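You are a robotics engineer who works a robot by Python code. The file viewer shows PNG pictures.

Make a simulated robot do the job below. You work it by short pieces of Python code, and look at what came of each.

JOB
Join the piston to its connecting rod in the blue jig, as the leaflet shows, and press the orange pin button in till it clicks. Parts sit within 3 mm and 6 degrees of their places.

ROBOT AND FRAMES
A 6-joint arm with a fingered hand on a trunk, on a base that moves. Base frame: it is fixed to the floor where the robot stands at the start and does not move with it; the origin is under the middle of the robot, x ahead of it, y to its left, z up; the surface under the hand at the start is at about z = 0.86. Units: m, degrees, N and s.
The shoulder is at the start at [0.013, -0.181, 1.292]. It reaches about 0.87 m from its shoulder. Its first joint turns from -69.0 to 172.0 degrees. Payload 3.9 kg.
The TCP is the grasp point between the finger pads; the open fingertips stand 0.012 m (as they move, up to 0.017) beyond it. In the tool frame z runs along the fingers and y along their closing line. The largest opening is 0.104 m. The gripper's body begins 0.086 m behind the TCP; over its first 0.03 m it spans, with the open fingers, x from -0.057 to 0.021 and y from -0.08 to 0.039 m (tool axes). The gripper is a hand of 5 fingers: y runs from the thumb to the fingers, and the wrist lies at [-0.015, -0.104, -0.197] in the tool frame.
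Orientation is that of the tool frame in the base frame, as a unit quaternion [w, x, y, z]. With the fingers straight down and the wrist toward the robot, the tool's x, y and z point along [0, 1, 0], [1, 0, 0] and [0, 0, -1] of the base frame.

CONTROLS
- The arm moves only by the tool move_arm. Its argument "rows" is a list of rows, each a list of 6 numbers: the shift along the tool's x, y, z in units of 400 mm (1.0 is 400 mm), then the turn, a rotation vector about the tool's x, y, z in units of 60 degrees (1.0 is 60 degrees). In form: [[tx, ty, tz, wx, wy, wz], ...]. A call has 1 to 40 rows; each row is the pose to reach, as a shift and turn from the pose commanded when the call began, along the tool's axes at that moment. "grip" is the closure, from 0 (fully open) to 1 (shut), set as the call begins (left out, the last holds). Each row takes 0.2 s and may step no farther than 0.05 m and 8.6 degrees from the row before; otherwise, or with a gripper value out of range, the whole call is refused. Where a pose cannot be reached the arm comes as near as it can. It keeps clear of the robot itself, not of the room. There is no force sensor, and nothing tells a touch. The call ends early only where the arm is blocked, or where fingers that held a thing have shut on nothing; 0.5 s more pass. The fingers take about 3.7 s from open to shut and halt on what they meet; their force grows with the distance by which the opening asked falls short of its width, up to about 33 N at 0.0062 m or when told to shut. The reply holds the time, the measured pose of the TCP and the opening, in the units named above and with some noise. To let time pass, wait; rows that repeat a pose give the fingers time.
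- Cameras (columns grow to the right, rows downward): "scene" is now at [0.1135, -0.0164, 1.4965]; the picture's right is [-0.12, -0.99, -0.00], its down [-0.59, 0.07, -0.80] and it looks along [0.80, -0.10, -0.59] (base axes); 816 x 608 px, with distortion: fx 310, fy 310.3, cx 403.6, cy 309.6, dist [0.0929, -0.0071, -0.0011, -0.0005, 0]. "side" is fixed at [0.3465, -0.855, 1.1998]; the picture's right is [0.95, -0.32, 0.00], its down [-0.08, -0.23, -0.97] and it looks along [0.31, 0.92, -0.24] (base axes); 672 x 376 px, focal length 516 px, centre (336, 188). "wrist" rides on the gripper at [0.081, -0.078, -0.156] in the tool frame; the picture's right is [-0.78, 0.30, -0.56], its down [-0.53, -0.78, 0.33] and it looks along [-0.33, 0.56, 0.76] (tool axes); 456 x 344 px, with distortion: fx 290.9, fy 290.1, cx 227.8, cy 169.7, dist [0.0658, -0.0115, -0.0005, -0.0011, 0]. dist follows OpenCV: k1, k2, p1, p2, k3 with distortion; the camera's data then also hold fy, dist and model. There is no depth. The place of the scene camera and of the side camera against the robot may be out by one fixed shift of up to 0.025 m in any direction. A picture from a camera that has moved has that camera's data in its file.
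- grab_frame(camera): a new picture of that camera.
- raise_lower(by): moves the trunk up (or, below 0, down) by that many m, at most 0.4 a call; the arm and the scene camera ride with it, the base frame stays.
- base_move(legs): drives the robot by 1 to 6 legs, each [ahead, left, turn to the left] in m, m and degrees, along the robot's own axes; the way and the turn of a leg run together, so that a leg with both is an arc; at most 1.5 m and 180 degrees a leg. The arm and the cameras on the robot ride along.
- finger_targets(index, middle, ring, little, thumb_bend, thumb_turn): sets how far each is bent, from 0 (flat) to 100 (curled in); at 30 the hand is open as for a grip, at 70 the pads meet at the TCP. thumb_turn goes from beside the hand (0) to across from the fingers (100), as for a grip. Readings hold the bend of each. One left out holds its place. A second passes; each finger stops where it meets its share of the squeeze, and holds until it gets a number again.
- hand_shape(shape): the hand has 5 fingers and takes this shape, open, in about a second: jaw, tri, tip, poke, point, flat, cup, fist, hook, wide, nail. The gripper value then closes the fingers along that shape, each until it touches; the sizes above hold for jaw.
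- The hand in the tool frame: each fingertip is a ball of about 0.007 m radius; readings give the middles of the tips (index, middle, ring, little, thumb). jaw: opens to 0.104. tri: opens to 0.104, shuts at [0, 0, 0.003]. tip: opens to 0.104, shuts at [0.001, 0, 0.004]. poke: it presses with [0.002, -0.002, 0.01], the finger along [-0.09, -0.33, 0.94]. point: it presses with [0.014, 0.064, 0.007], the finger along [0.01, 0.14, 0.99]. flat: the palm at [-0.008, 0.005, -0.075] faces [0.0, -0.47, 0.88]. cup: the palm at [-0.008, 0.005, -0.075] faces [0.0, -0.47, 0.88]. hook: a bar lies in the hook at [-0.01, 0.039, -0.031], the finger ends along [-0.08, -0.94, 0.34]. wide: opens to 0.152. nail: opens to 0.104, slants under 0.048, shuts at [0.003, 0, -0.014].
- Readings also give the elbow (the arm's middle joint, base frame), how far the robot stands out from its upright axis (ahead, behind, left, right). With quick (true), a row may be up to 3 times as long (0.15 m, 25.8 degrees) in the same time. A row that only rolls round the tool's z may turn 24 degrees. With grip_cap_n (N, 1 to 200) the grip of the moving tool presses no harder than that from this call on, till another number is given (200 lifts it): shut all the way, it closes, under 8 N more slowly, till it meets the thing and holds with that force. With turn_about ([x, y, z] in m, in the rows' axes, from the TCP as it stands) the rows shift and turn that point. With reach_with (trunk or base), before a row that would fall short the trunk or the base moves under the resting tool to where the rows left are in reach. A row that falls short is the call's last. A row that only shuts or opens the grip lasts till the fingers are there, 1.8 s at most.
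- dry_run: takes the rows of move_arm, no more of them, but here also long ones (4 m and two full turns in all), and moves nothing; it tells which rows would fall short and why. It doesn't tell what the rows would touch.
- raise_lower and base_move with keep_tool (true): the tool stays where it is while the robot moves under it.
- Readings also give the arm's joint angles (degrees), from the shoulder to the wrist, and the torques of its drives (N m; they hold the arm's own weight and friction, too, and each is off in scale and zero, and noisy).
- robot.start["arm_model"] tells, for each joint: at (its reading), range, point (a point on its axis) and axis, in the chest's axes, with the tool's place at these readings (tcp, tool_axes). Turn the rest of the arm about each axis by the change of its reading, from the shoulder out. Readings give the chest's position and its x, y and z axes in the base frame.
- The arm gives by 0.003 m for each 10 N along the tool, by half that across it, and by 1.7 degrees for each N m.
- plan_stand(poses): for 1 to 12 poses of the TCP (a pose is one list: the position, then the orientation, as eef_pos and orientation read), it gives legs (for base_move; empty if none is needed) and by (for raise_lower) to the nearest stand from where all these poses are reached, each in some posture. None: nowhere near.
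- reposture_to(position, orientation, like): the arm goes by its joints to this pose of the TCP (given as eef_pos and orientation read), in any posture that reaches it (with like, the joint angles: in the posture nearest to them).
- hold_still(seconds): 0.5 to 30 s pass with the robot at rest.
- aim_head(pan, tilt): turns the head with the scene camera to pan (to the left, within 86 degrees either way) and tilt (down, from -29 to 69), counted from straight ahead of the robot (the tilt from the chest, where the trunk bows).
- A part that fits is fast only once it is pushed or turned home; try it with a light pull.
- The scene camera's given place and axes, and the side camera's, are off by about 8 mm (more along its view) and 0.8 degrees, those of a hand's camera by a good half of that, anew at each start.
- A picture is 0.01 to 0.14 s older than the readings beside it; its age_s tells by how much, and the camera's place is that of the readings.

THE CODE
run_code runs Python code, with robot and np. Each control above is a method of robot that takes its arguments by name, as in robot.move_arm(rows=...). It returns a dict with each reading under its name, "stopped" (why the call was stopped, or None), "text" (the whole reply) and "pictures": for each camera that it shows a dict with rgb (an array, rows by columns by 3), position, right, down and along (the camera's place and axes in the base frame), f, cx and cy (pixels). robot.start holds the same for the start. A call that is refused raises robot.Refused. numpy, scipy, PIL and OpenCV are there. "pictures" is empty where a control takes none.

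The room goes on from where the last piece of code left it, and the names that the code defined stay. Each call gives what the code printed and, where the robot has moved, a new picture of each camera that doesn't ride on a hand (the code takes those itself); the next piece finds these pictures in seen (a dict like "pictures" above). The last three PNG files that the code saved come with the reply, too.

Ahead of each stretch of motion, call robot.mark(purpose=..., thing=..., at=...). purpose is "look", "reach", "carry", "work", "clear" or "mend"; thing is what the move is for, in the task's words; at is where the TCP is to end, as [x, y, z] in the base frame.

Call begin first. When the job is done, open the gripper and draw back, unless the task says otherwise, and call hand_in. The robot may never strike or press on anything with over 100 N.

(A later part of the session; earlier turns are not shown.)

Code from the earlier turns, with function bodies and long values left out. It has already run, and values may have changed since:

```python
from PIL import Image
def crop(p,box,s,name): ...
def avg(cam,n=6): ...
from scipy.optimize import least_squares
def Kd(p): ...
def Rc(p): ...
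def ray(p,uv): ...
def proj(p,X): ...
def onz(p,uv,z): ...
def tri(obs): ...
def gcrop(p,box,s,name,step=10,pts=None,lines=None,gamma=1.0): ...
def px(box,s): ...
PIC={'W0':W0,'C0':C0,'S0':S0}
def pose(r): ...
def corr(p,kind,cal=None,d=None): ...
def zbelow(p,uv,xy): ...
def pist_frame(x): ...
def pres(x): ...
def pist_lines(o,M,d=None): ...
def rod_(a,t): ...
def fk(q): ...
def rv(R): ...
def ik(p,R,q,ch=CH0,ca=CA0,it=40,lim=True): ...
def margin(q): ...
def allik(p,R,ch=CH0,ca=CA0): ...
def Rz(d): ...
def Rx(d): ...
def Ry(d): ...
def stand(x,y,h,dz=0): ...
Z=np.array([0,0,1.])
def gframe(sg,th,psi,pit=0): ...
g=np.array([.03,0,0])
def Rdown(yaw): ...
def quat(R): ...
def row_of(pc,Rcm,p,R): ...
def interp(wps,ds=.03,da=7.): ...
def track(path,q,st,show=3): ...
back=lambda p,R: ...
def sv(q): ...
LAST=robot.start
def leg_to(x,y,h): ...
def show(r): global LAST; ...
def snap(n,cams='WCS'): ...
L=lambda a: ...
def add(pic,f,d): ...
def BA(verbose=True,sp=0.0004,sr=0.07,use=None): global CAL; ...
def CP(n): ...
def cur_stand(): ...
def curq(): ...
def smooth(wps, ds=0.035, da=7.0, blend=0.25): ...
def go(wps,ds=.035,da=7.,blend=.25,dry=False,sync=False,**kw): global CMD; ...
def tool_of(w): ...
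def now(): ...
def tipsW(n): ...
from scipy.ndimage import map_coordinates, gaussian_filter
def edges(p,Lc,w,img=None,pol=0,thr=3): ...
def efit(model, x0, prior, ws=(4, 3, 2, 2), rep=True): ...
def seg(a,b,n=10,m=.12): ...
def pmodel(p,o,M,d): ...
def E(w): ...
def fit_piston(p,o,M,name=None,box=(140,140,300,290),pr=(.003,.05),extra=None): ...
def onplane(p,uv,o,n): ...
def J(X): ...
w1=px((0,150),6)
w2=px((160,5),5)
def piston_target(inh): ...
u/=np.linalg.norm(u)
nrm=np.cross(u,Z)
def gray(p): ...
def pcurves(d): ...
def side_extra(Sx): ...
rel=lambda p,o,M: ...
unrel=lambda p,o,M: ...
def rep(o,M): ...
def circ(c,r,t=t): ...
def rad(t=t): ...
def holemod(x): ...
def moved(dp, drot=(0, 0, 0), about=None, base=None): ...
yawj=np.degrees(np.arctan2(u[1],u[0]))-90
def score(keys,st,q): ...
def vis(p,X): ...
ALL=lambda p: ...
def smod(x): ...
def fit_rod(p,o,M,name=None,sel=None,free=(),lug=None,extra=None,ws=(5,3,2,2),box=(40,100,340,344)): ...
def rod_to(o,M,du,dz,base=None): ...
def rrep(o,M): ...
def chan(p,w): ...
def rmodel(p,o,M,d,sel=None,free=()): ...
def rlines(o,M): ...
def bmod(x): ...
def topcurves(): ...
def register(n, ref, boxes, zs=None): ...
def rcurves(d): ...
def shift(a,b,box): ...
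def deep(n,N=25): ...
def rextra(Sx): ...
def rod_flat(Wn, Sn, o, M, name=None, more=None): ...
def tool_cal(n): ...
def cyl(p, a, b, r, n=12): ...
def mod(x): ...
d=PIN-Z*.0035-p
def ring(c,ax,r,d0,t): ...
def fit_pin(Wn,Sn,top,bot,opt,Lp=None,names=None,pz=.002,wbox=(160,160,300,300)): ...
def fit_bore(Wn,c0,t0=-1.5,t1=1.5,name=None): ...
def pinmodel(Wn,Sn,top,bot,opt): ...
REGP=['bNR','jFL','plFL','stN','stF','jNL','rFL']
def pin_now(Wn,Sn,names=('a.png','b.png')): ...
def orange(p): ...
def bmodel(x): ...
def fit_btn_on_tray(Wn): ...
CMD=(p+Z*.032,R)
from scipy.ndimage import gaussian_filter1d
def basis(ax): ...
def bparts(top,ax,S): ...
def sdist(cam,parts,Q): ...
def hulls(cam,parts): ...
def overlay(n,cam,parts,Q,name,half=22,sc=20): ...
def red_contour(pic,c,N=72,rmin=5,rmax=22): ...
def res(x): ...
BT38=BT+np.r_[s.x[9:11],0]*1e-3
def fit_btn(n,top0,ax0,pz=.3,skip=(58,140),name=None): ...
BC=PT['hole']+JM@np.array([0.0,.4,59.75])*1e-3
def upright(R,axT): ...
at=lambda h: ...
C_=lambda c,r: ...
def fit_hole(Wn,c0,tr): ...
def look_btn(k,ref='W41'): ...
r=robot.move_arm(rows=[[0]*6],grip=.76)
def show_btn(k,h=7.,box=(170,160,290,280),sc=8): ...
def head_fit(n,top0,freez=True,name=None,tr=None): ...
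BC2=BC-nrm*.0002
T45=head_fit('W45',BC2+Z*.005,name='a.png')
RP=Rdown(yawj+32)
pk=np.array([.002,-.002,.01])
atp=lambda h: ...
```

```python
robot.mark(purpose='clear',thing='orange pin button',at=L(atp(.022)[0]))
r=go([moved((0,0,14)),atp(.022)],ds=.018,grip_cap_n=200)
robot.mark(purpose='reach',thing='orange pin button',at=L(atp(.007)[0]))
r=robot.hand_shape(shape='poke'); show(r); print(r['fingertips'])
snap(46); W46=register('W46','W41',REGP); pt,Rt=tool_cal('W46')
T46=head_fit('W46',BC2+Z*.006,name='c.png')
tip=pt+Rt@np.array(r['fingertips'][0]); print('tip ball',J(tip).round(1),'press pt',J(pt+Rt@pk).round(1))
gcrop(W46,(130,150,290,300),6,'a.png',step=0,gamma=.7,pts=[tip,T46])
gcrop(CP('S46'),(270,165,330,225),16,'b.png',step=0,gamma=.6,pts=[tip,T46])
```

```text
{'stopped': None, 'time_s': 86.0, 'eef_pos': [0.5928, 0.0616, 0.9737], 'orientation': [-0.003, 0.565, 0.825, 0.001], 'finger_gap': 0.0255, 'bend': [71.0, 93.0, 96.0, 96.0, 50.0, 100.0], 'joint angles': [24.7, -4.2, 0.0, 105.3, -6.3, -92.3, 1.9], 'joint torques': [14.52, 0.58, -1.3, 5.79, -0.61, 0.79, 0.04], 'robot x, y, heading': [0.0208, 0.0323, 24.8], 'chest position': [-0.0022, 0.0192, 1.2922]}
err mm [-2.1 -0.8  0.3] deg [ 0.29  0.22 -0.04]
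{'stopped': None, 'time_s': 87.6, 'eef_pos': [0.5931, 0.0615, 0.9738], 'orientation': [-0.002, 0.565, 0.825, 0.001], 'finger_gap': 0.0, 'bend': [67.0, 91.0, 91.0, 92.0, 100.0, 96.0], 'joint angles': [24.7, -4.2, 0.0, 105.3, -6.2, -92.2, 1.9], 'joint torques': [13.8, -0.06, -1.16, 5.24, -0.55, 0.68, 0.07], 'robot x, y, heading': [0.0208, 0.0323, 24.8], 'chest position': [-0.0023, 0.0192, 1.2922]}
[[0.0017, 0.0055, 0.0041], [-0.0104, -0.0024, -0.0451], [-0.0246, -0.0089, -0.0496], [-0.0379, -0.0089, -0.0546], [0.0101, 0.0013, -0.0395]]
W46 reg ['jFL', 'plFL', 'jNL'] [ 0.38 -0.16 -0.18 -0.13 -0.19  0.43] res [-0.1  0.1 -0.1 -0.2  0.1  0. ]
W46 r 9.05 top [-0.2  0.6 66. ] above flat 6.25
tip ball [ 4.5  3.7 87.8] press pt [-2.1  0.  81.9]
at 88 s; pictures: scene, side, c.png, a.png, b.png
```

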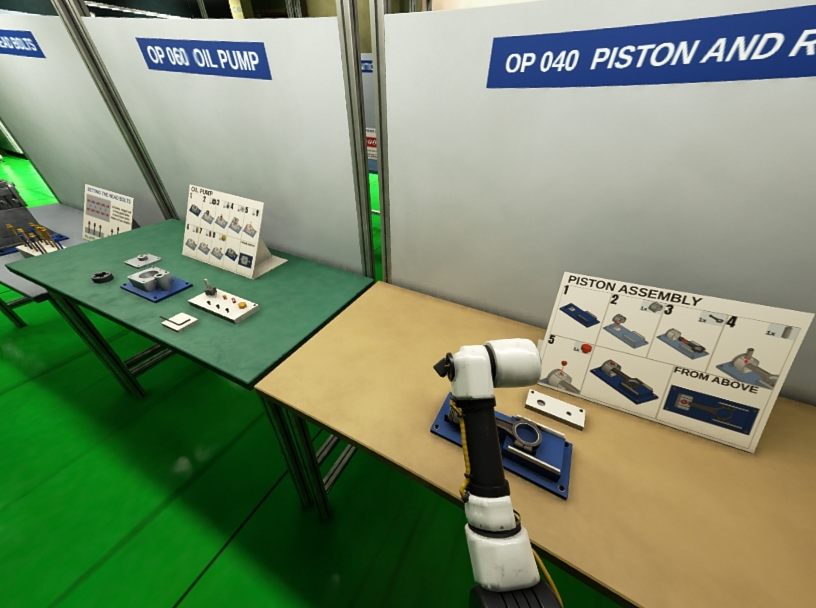

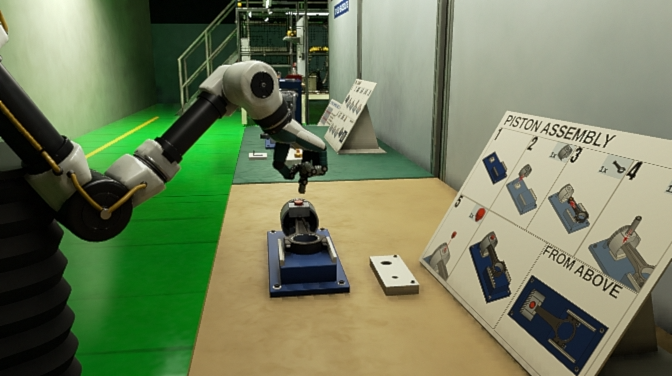

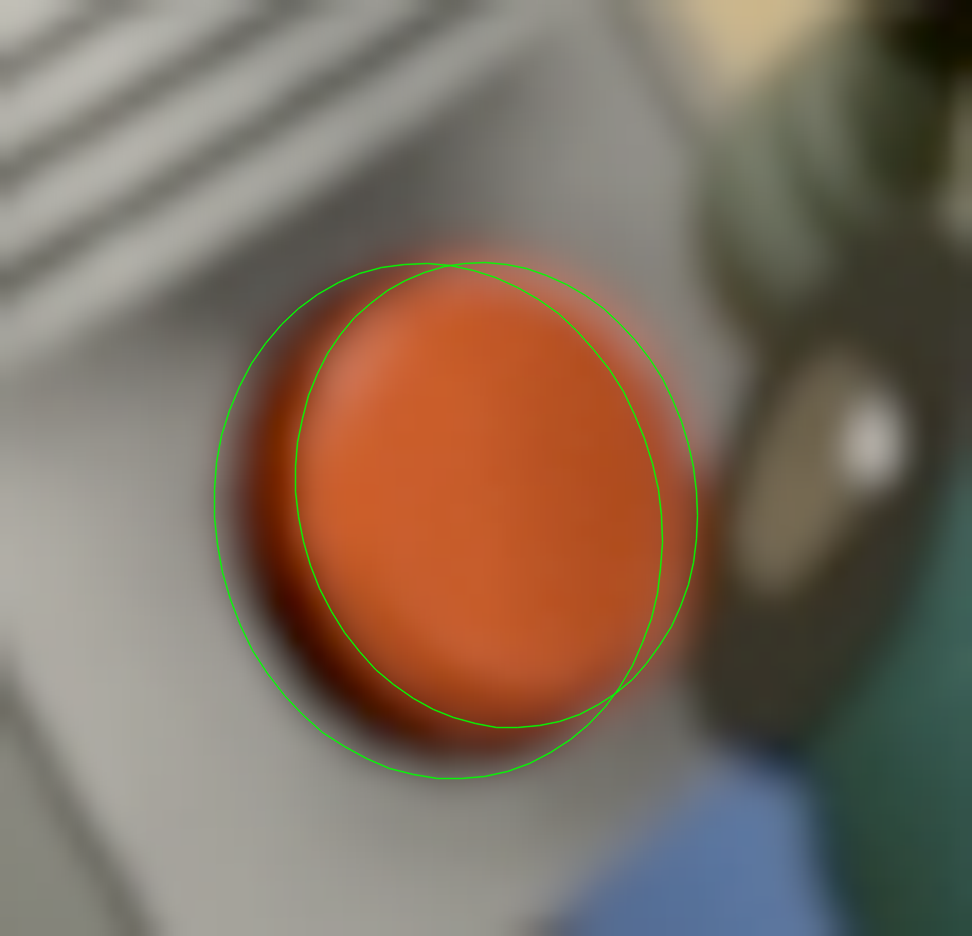

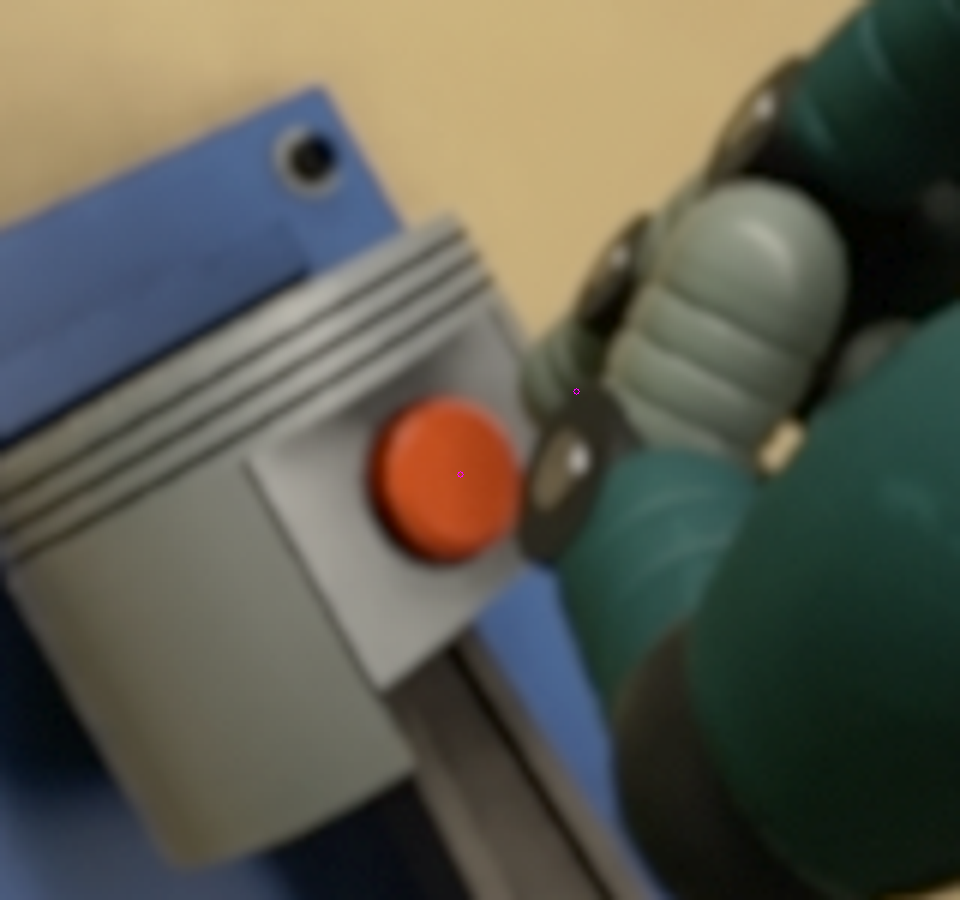

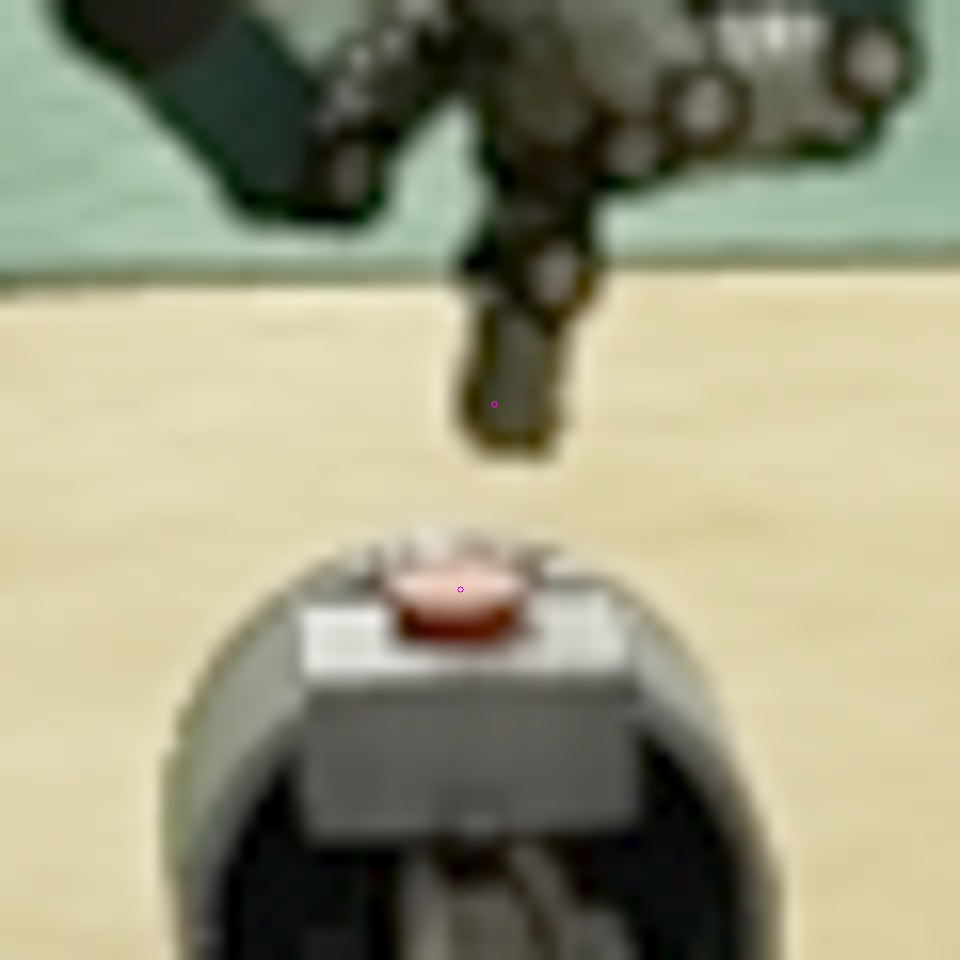

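```python
g=robot.grab_frame(camera='wrist'); print(g['fingertips'][0],g['bend'],g['time_s'])
tipT=np.array(g['fingertips'][0]); tip=pt+Rt@tipT
d=np.array([-1.7,-.3,66.0+7+1.5])-J(tip); print(d)
w1=moved((d[0],d[1],d[2]+5)); w2=moved(d)
robot.mark(purpose='reach',thing='orange pin button',at=L(w2[0]))
r=go([w1,w2],ds=.007)
def look_press(k):
    snap(k); n='W%d'%k; Wn=register(n,'W46',REGP); pt,Rt=tool_cal(n); g=robot.grab_frame(camera='wrist')
    tip=pt+Rt@np.array(g['fingertips'][0]); print('tcp',J(pt).round(1),'cmd',J(CMD[0]).round(1),'tip ball',J(tip).round(1),g['fingertips'][0],g['bend'],g['joint torques'])
    gcrop(Wn,(150,150,290,280),7,'a.png',step=0,gamma=.7,pts=[tip])
    gcrop(CP('S%d'%k),(278,178,322,220),22,'b.png',step=0,gamma=.6,pts=[tip,T46])
look_press(47)
```

```text
Traceback (most recent call last):
  File "code83", line 1, in <module>
    g=robot.grab_frame(camera='wrist'); print(g['fingertips'][0],g['bend'],g['time_s'])
                                              ~^^^^^^^^^^^^^^
KeyError: 'fingertips'
at 88 s; pictures: none, as the robot has not moved
```

```python
print(g['text'])
gg=avg('side',3); print(shift(PIC['S46'],gg,(296,183,308,196)))
tipT=np.array(LAST['fingertips'][0]); tip=pt+Rt@tipT
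d=np.array([-1.7,-.3,66.0+7+1.5])-J(tip); print(d)
w1=moved((d[0],d[1],d[2]+5)); w2=moved(d)
robot.mark(purpose='reach',thing='orange pin button',at=L(w2[0]))
r=go([w1,w2],ds=.007)
def look_press(k):
    snap(k); n='W%d'%k; Wn=register(n,'W46',REGP); pt,Rt=tool_cal(n); g=LAST
    tip=pt+Rt@np.array(g['fingertips'][0]); print('tcp',J(pt).round(1),'cmd',J(CMD[0]).round(1),'tip ball',J(tip).round(1),g['fingertips'][0])
    gcrop(Wn,(150,150,290,280),7,'a.png',step=0,gamma=.7,pts=[tip])
    gcrop(CP('S%d'%k),(278,178,322,220),22,'b.png',step=0,gamma=.6,pts=[tip,T46])
look_press(47)
```

```text
taken
(array([-0.,  0.]), np.float64(1.0))
[ -6.1593  -4.0347 -13.2785]
{'stopped': None, 'time_s': 88.9, 'eef_pos': [0.586, 0.0584, 0.9591], 'orientation': [-0.002, 0.565, 0.825, 0.001], 'finger_gap': 0.0, 'bend': [71.0, 93.0, 95.0, 96.0, 100.0, 100.0], 'joint angles': [22.3, -4.3, 0.0, 106.0, -6.2, -90.6, 1.9], 'joint torques': [14.29, -0.61, -0.89, 5.81, -0.65, 0.81, -0.04], 'robot x, y, heading': [0.0208, 0.0323, 24.8], 'chest position': [-0.0024, 0.0192, 1.2922]}
err mm [-2.1 -1.2 -1. ] deg [ 0.22  0.12 -0.04]
W47 reg ['bNR', 'jFL', 'plFL', 'stN', 'stF', 'jNL'] [-0.63  0.02 -0.98  0.57  0.23 -0.59] res [-0.4  0.1 -0.1 -0.1 -0.1 -0.1  0.1  0.1  1.1  0.7  0.  -0.3]
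tcp [-5.8 -5.2 78.4] cmd [-3.6 -4.3 78.5] tip ball [-7.5 -4.2 75.3] [0.0018, -0.0009, 0.0031]
at 89 s; pictures: scene, side, a.png, b.png
```

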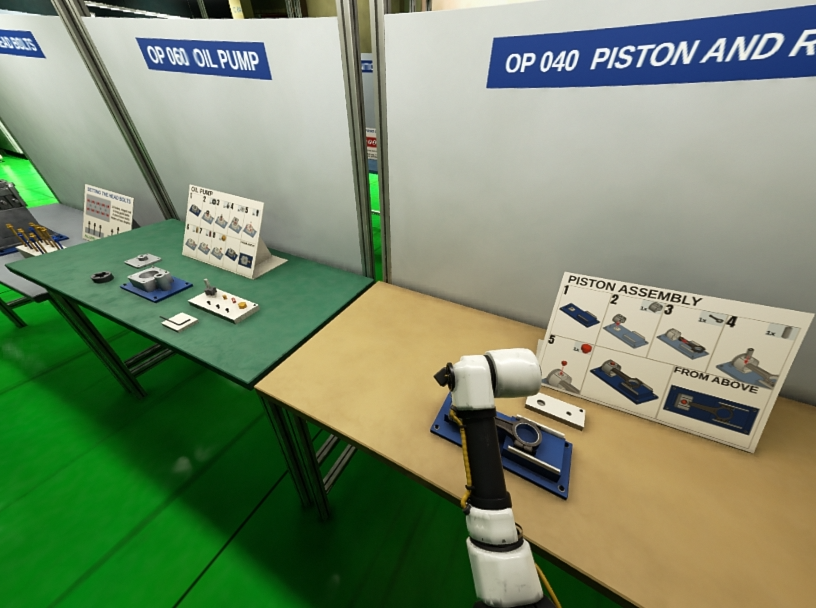

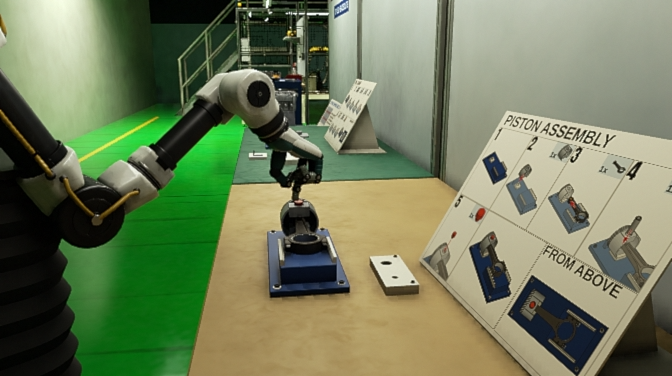

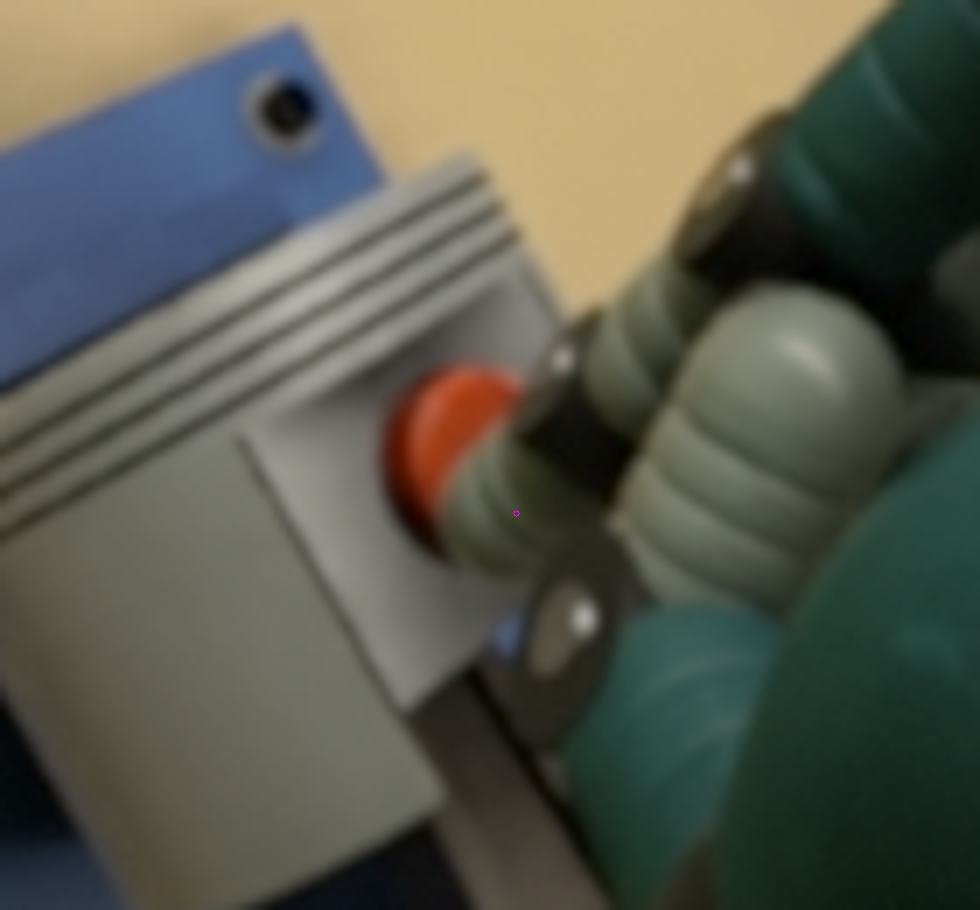

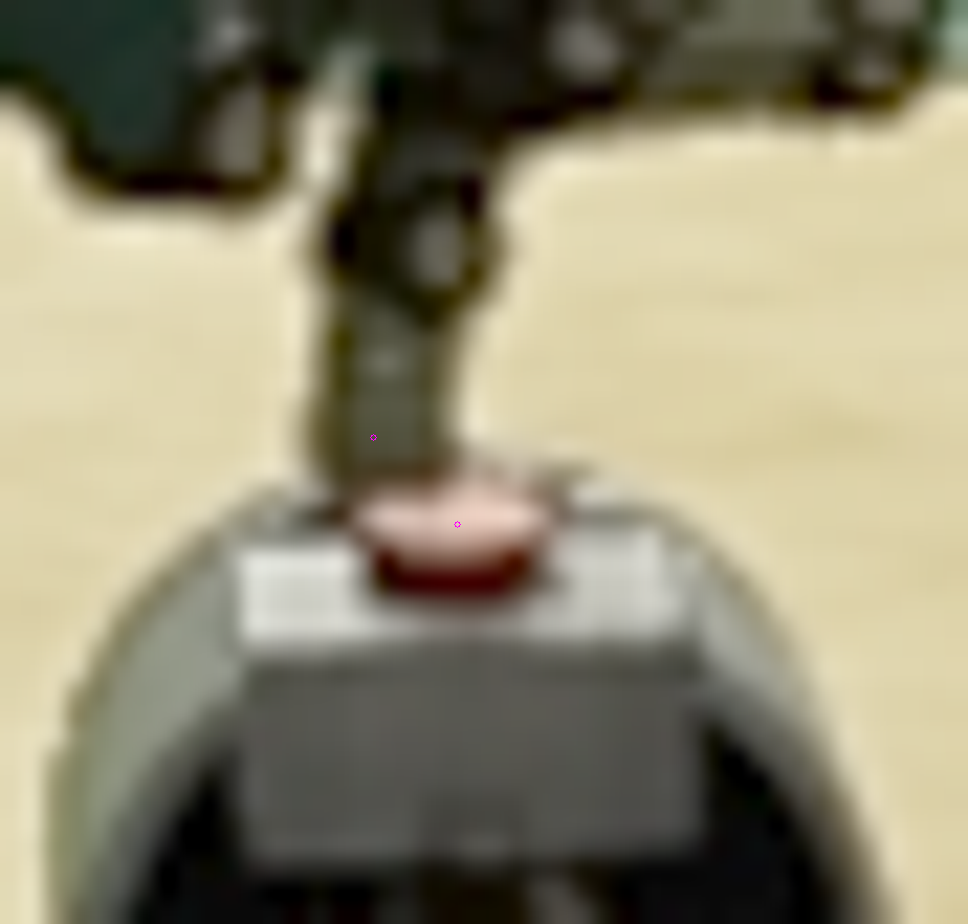

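```python
w=[moved((6.4,4.3,0)),moved((6.4,4.3,-1.5)),moved((6.4,4.3,-4)),moved((6.4,4.3,-6.5)),moved((6.4,4.3,-9))]
robot.mark(purpose='work',thing='orange pin button',at=L(w[2][0]))
r=robot.move_arm(rows=[row_of(*CMD,*x) for x in w]); show(r); CMD=w[-1]
look_press(48)
```

```text
{'stopped': None, 'time_s': 90.3, 'eef_pos': [0.5944, 0.0629, 0.9575], 'orientation': [0.001, 0.566, 0.824, 0.005], 'finger_gap': 0.0, 'bend': [71.0, 93.0, 95.0, 96.0, 100.0, 100.0], 'joint angles': [23.1, -4.1, 0.0, 103.9, -6.2, -88.8, 2.2], 'joint torques': [8.3, -0.8, -0.8, 2.87, -0.27, -0.61, -0.01], 'robot x, y, heading': [0.0208, 0.0323, 24.8], 'chest position': [-0.0046, 0.0197, 1.2925]}
W48 reg ['bNR', 'jFL', 'plFL', 'stN', 'stF', 'jNL'] [ 0.05  0.51  0.07  0.5  -1.4  -1.84] res [-0.3  0.2  0.1  0.   0.1  0.1 -0.1 -0.1  0.2 -0.2  0.  -0.1]
tcp [ 1.5  0.2 75.7] cmd [ 2.8  0.  69.5] tip ball [-1.1  1.9 72.6] [0.0028, -0.0013, 0.0031]
at 90 s; pictures: scene, side, a.png, b.png
```

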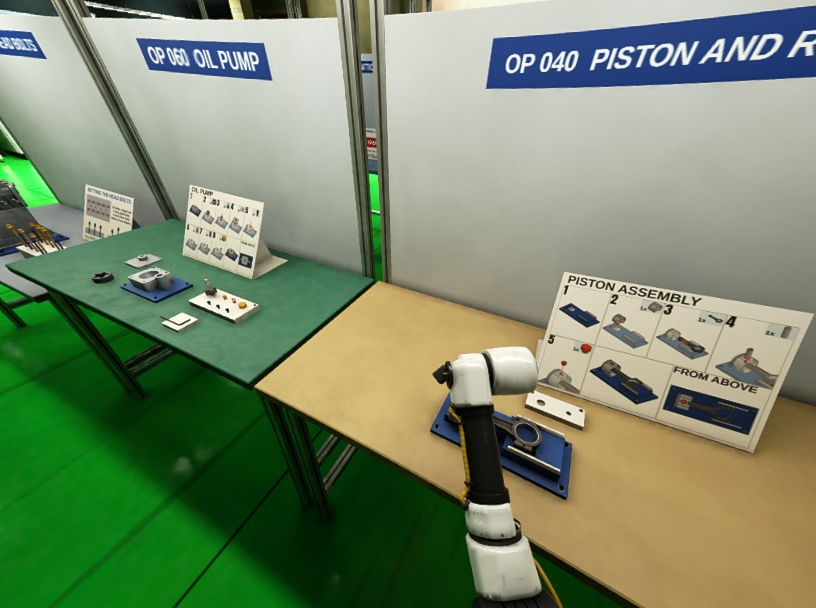

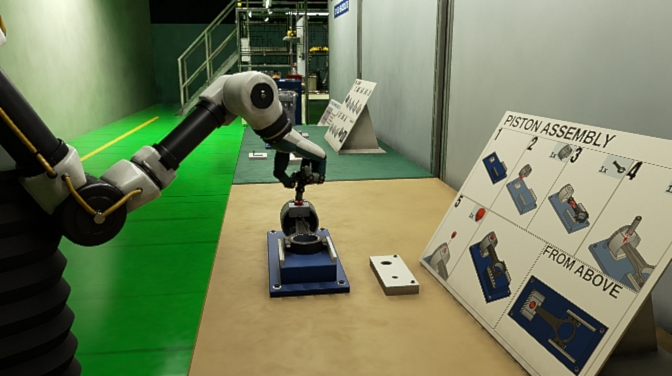

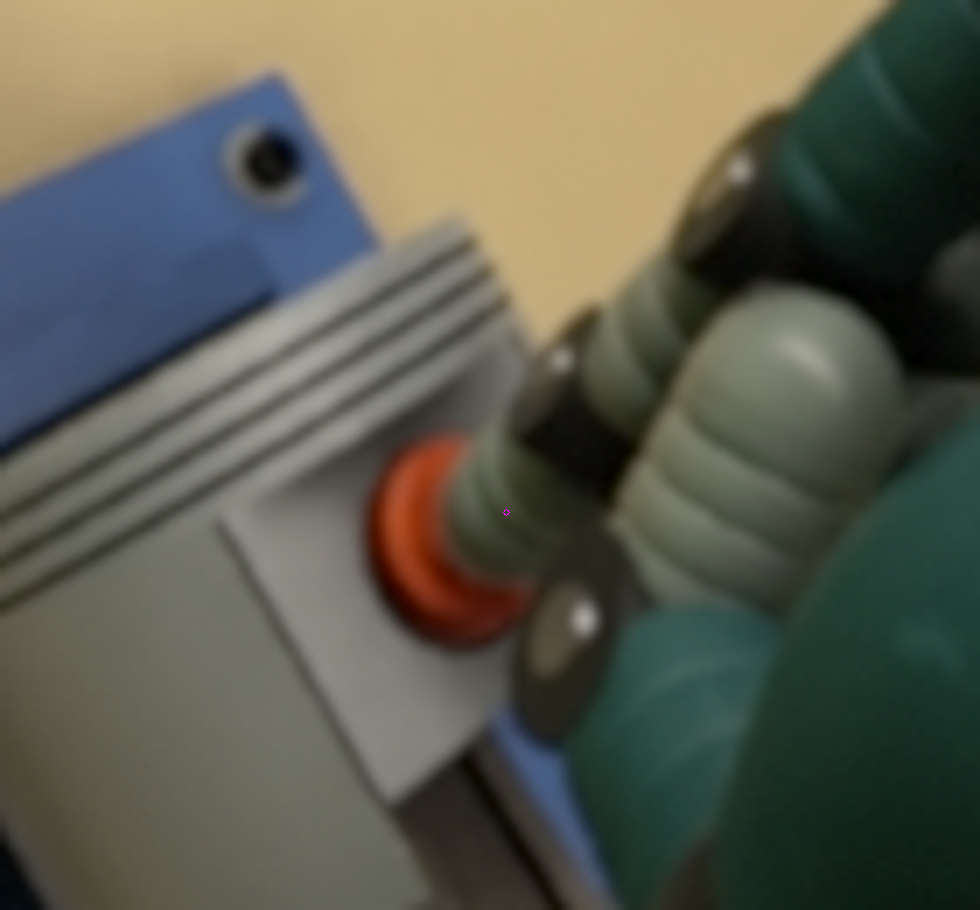

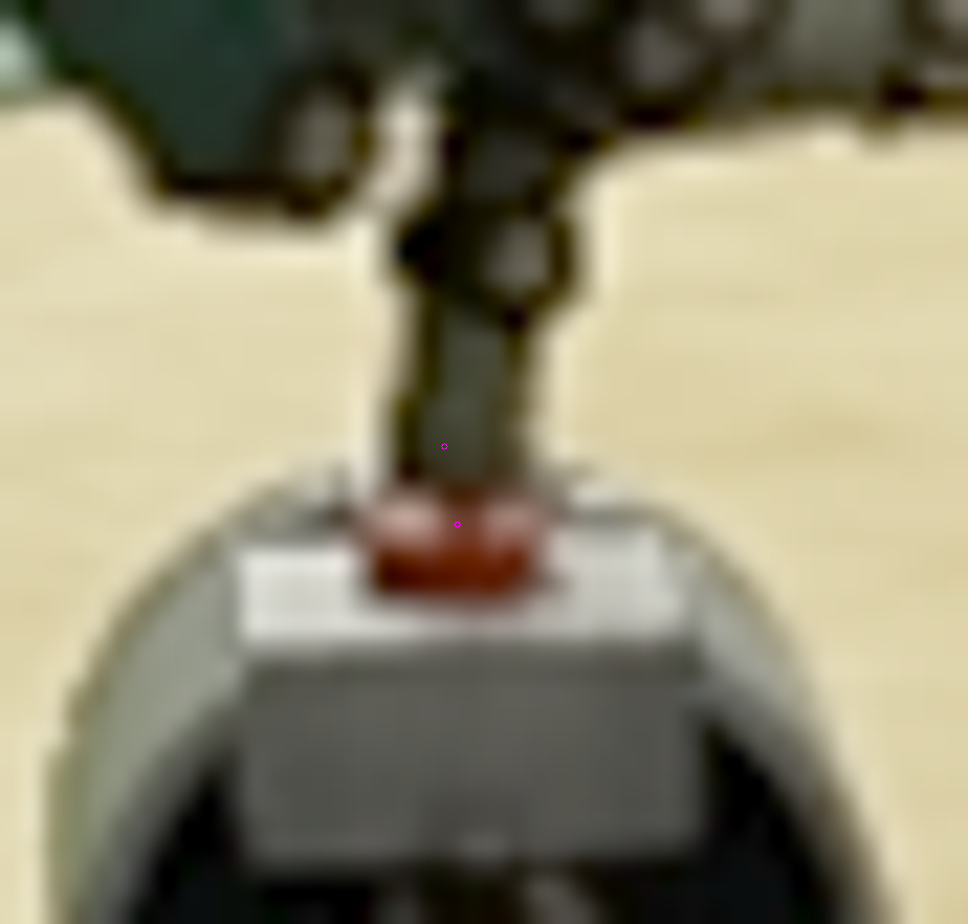

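```python
w=[moved((0,-.2,-2)),moved((0,-.4,-4)),moved((0,-.6,-6))]
r=robot.move_arm(rows=[row_of(*CMD,*x) for x in w]); show(r); CMD=w[-1]
look_press(49)
```

```text
{'stopped': None, 'time_s': 91.5, 'eef_pos': [0.5949, 0.0632, 0.9565], 'orientation': [0.002, 0.566, 0.825, 0.01], 'finger_gap': 0.0, 'bend': [71.0, 93.0, 95.0, 96.0, 100.0, 100.0], 'joint angles': [22.9, -3.8, 0.0, 103.6, -5.8, -87.9, 2.4], 'joint torques': [4.23, -0.34, -0.98, -1.04, -0.24, -1.35, -0.17], 'robot x, y, heading': [0.0208, 0.0324, 24.8], 'chest position': [-0.0048, 0.0202, 1.2912]}
W49 reg ['bNR', 'jFL', 'plFL', 'stN', 'stF', 'jNL'] [-0.54  0.67  0.04  0.92 -0.74 -0.93] res [-0.2  0.1  0.1 -0.1  0.1 -0.  -0.  -0.   0.1  0.1 -0.  -0.1]
tcp [ 2.5  0.7 74.5] cmd [ 2.8 -0.6 63.5] tip ball [-1.   2.4 73.6] [0.0033, -0.0021, 0.0009]
at 91 s; pictures: scene, side, a.png, b.png
```

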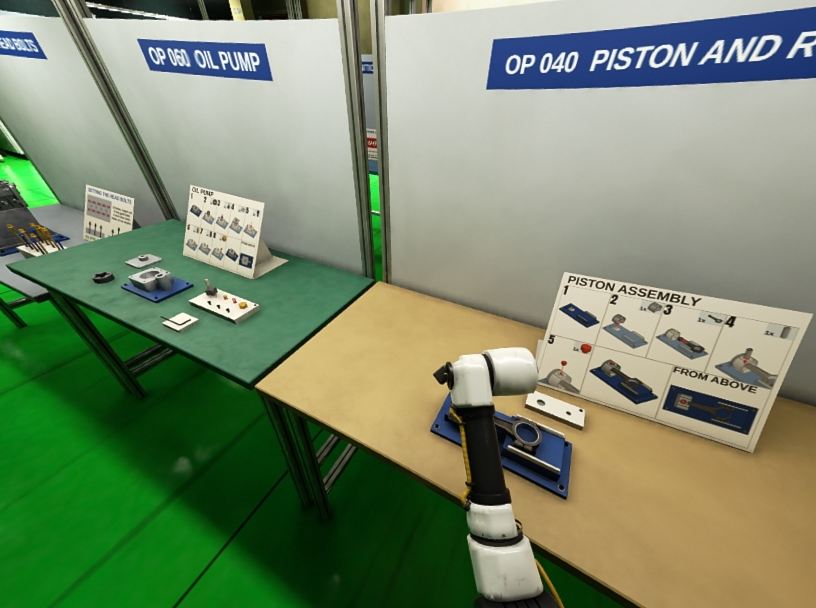

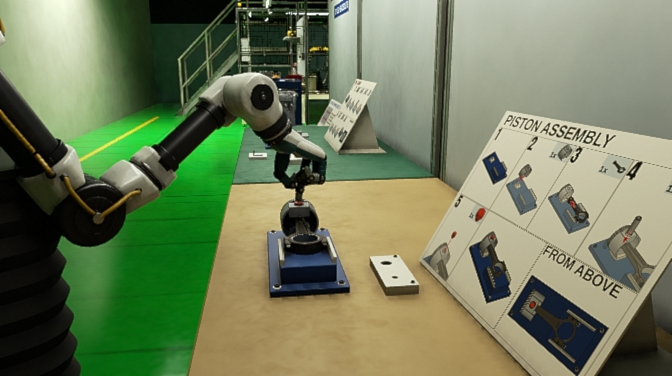

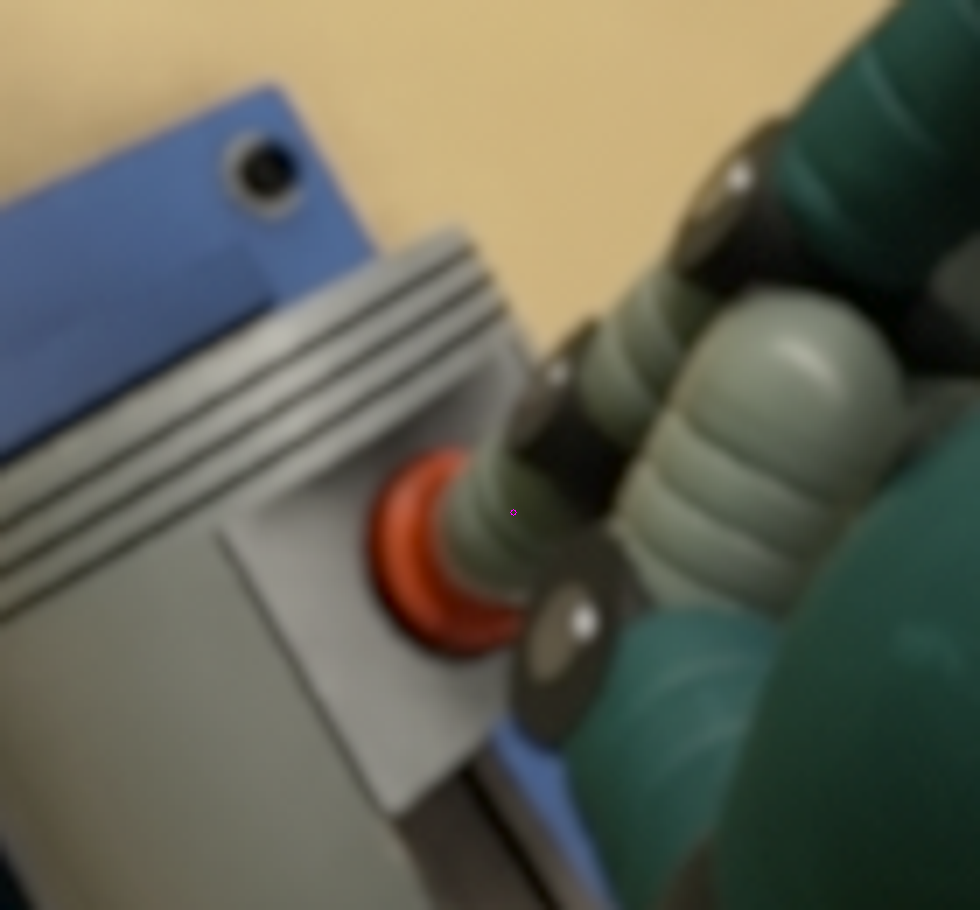

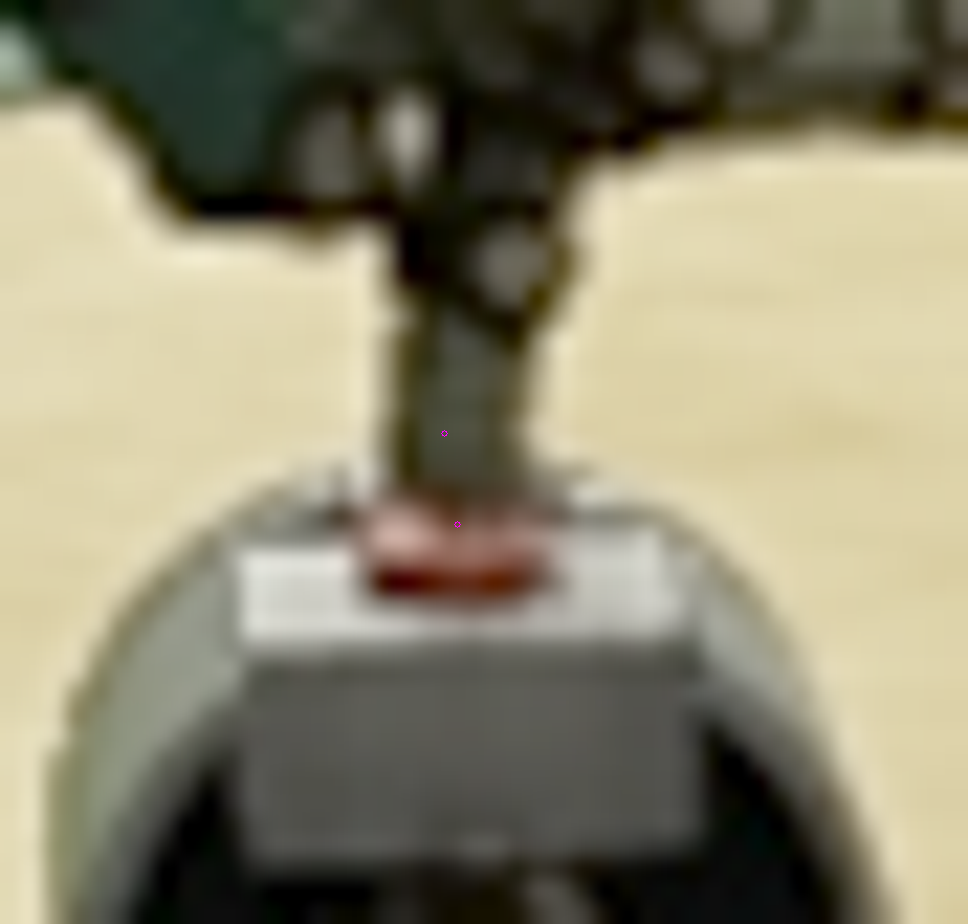

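```python
def btn_h(n,ref='W46',Tref=None,angs=(95,245)):
    # height of the button by matching its near rim (bright part only) with the reference picture
    Tref=T46 if Tref is None else Tref
    tr=np.radians(np.arange(angs[0],angs[1],5)); rr=np.arange(.0068,.0098,.0002)
    D=np.cos(tr)[:,None]*nrm+np.sin(tr)[:,None]*u; P=(Tref-Z*.0012+rr[:,None,None]*D[None]).reshape(-1,3)
    def s(n,dz,du=0):
        q=proj(CP(n),P+Z*dz+u*du); a=PIC[n]['rgb'].astype(float); v=map_coordinates(a[...,0]-a[...,2],[q[:,1],q[:,0]],order=3).reshape(len(rr),-1); v=v/v.max(0); return v.ravel()
    a=s(ref,0); dzs=np.arange(-.005,.002,.0001); e=[np.mean((s(n,d)-a)**2) for d in dzs]; k=np.argmin(e)
    print(n,'dz',(dzs[k]*1e3).round(1),'h',((Tref-BC)[2]*1e3+dzs[k]*1e3).round(1),'err',np.sqrt(e[k]).round(3))
for n in('W45','W46','W48','W49'): btn_h(n)
btn_h('W47',angs=(60,170))
def rect(n,z,half=.016,N=420):
    g=np.linspace(-half,half,N); P=(BC+Z*z+g[None,:,None]*nrm-g[:,None,None]*u).reshape(-1,3); q=proj(CP(n),P)
    im=np.stack([map_coordinates(PIC[n]['rgb'][...,i].astype(float),[q[:,1],q[:,0]],order=3) for i in range(3)],-1).reshape(N,N,3)
    return (255*(np.clip(im,0,255)/255)**.7).astype(np.uint8)
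Image.fromarray(np.vstack([np.hstack([rect('W45',0),rect('W47',0)]),np.hstack([rect('W48',0),rect('W49',0)])])).save('a.png')
```

```text
W45 dz 0.6 h 6.8 err 0.081
W46 dz 0.0 h 6.2 err 0.0
W48 dz -1.2 h 5.0 err 0.106
W49 dz -2.1 h 4.1 err 0.061
W47 dz 0.5 h 6.7 err 0.033
at 91 s; pictures: a.png
```

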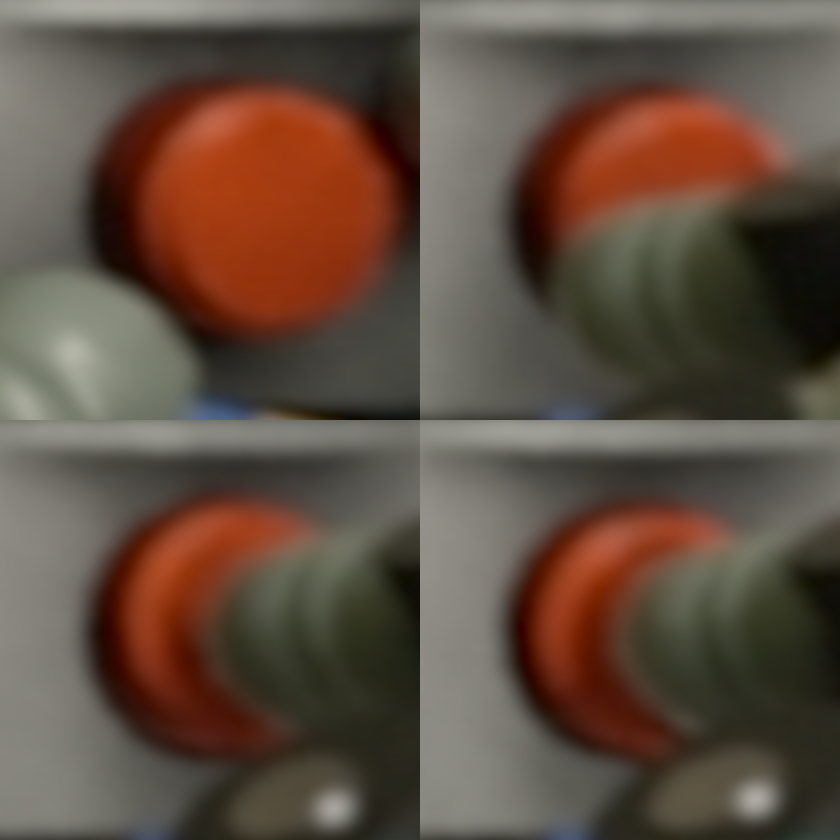

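```python
w=[moved((0,0,-2.3)),moved((0,0,-4.7)),moved((0,0,-7))]
r=robot.move_arm(rows=[row_of(*CMD,*x) for x in w]); show(r); CMD=w[-1]
if r['stopped']: print(r['text'])
look_press(50); btn_h('W50')
Image.fromarray(np.vstack([np.hstack([rect('W47',0),rect('W48',0)]),np.hstack([rect('W49',0),rect('W50',0)])])).save('c.png')
```

```text
{'stopped': None, 'time_s': 92.6, 'eef_pos': [0.595, 0.0633, 0.9564], 'orientation': [0.003, 0.565, 0.825, 0.013], 'finger_gap': 0.0, 'bend': [71.0, 93.0, 95.0, 96.0, 100.0, 100.0], 'joint angles': [22.8, -3.7, 0.0, 103.5, -5.6, -87.3, 2.5], 'joint torques': [-0.19, 0.64, -0.78, -4.13, 0.18, -2.13, -0.39], 'robot x, y, heading': [0.0208, 0.0323, 24.8], 'chest position': [-0.0075, 0.0194, 1.2914]}
W50 reg ['bNR', 'jFL', 'plFL', 'stN', 'stF', 'jNL'] [ 0.44  1.35  0.79  1.22 -1.88 -0.59] res [-0.1  0.1  0.1 -0.  -0.  -0.   0.1 -0.1  0.3  0.1 -0.1 -0.2]
tcp [ 2.7  0.8 74.2] cmd [ 2.8 -0.6 56.5] tip ball [-0.8  2.5 73.2] [0.0033, -0.0021, 0.0009]
W50 dz -2.3 h 3.9 err 0.07
at 93 s; pictures: scene, side, a.png, b.png, c.png
```

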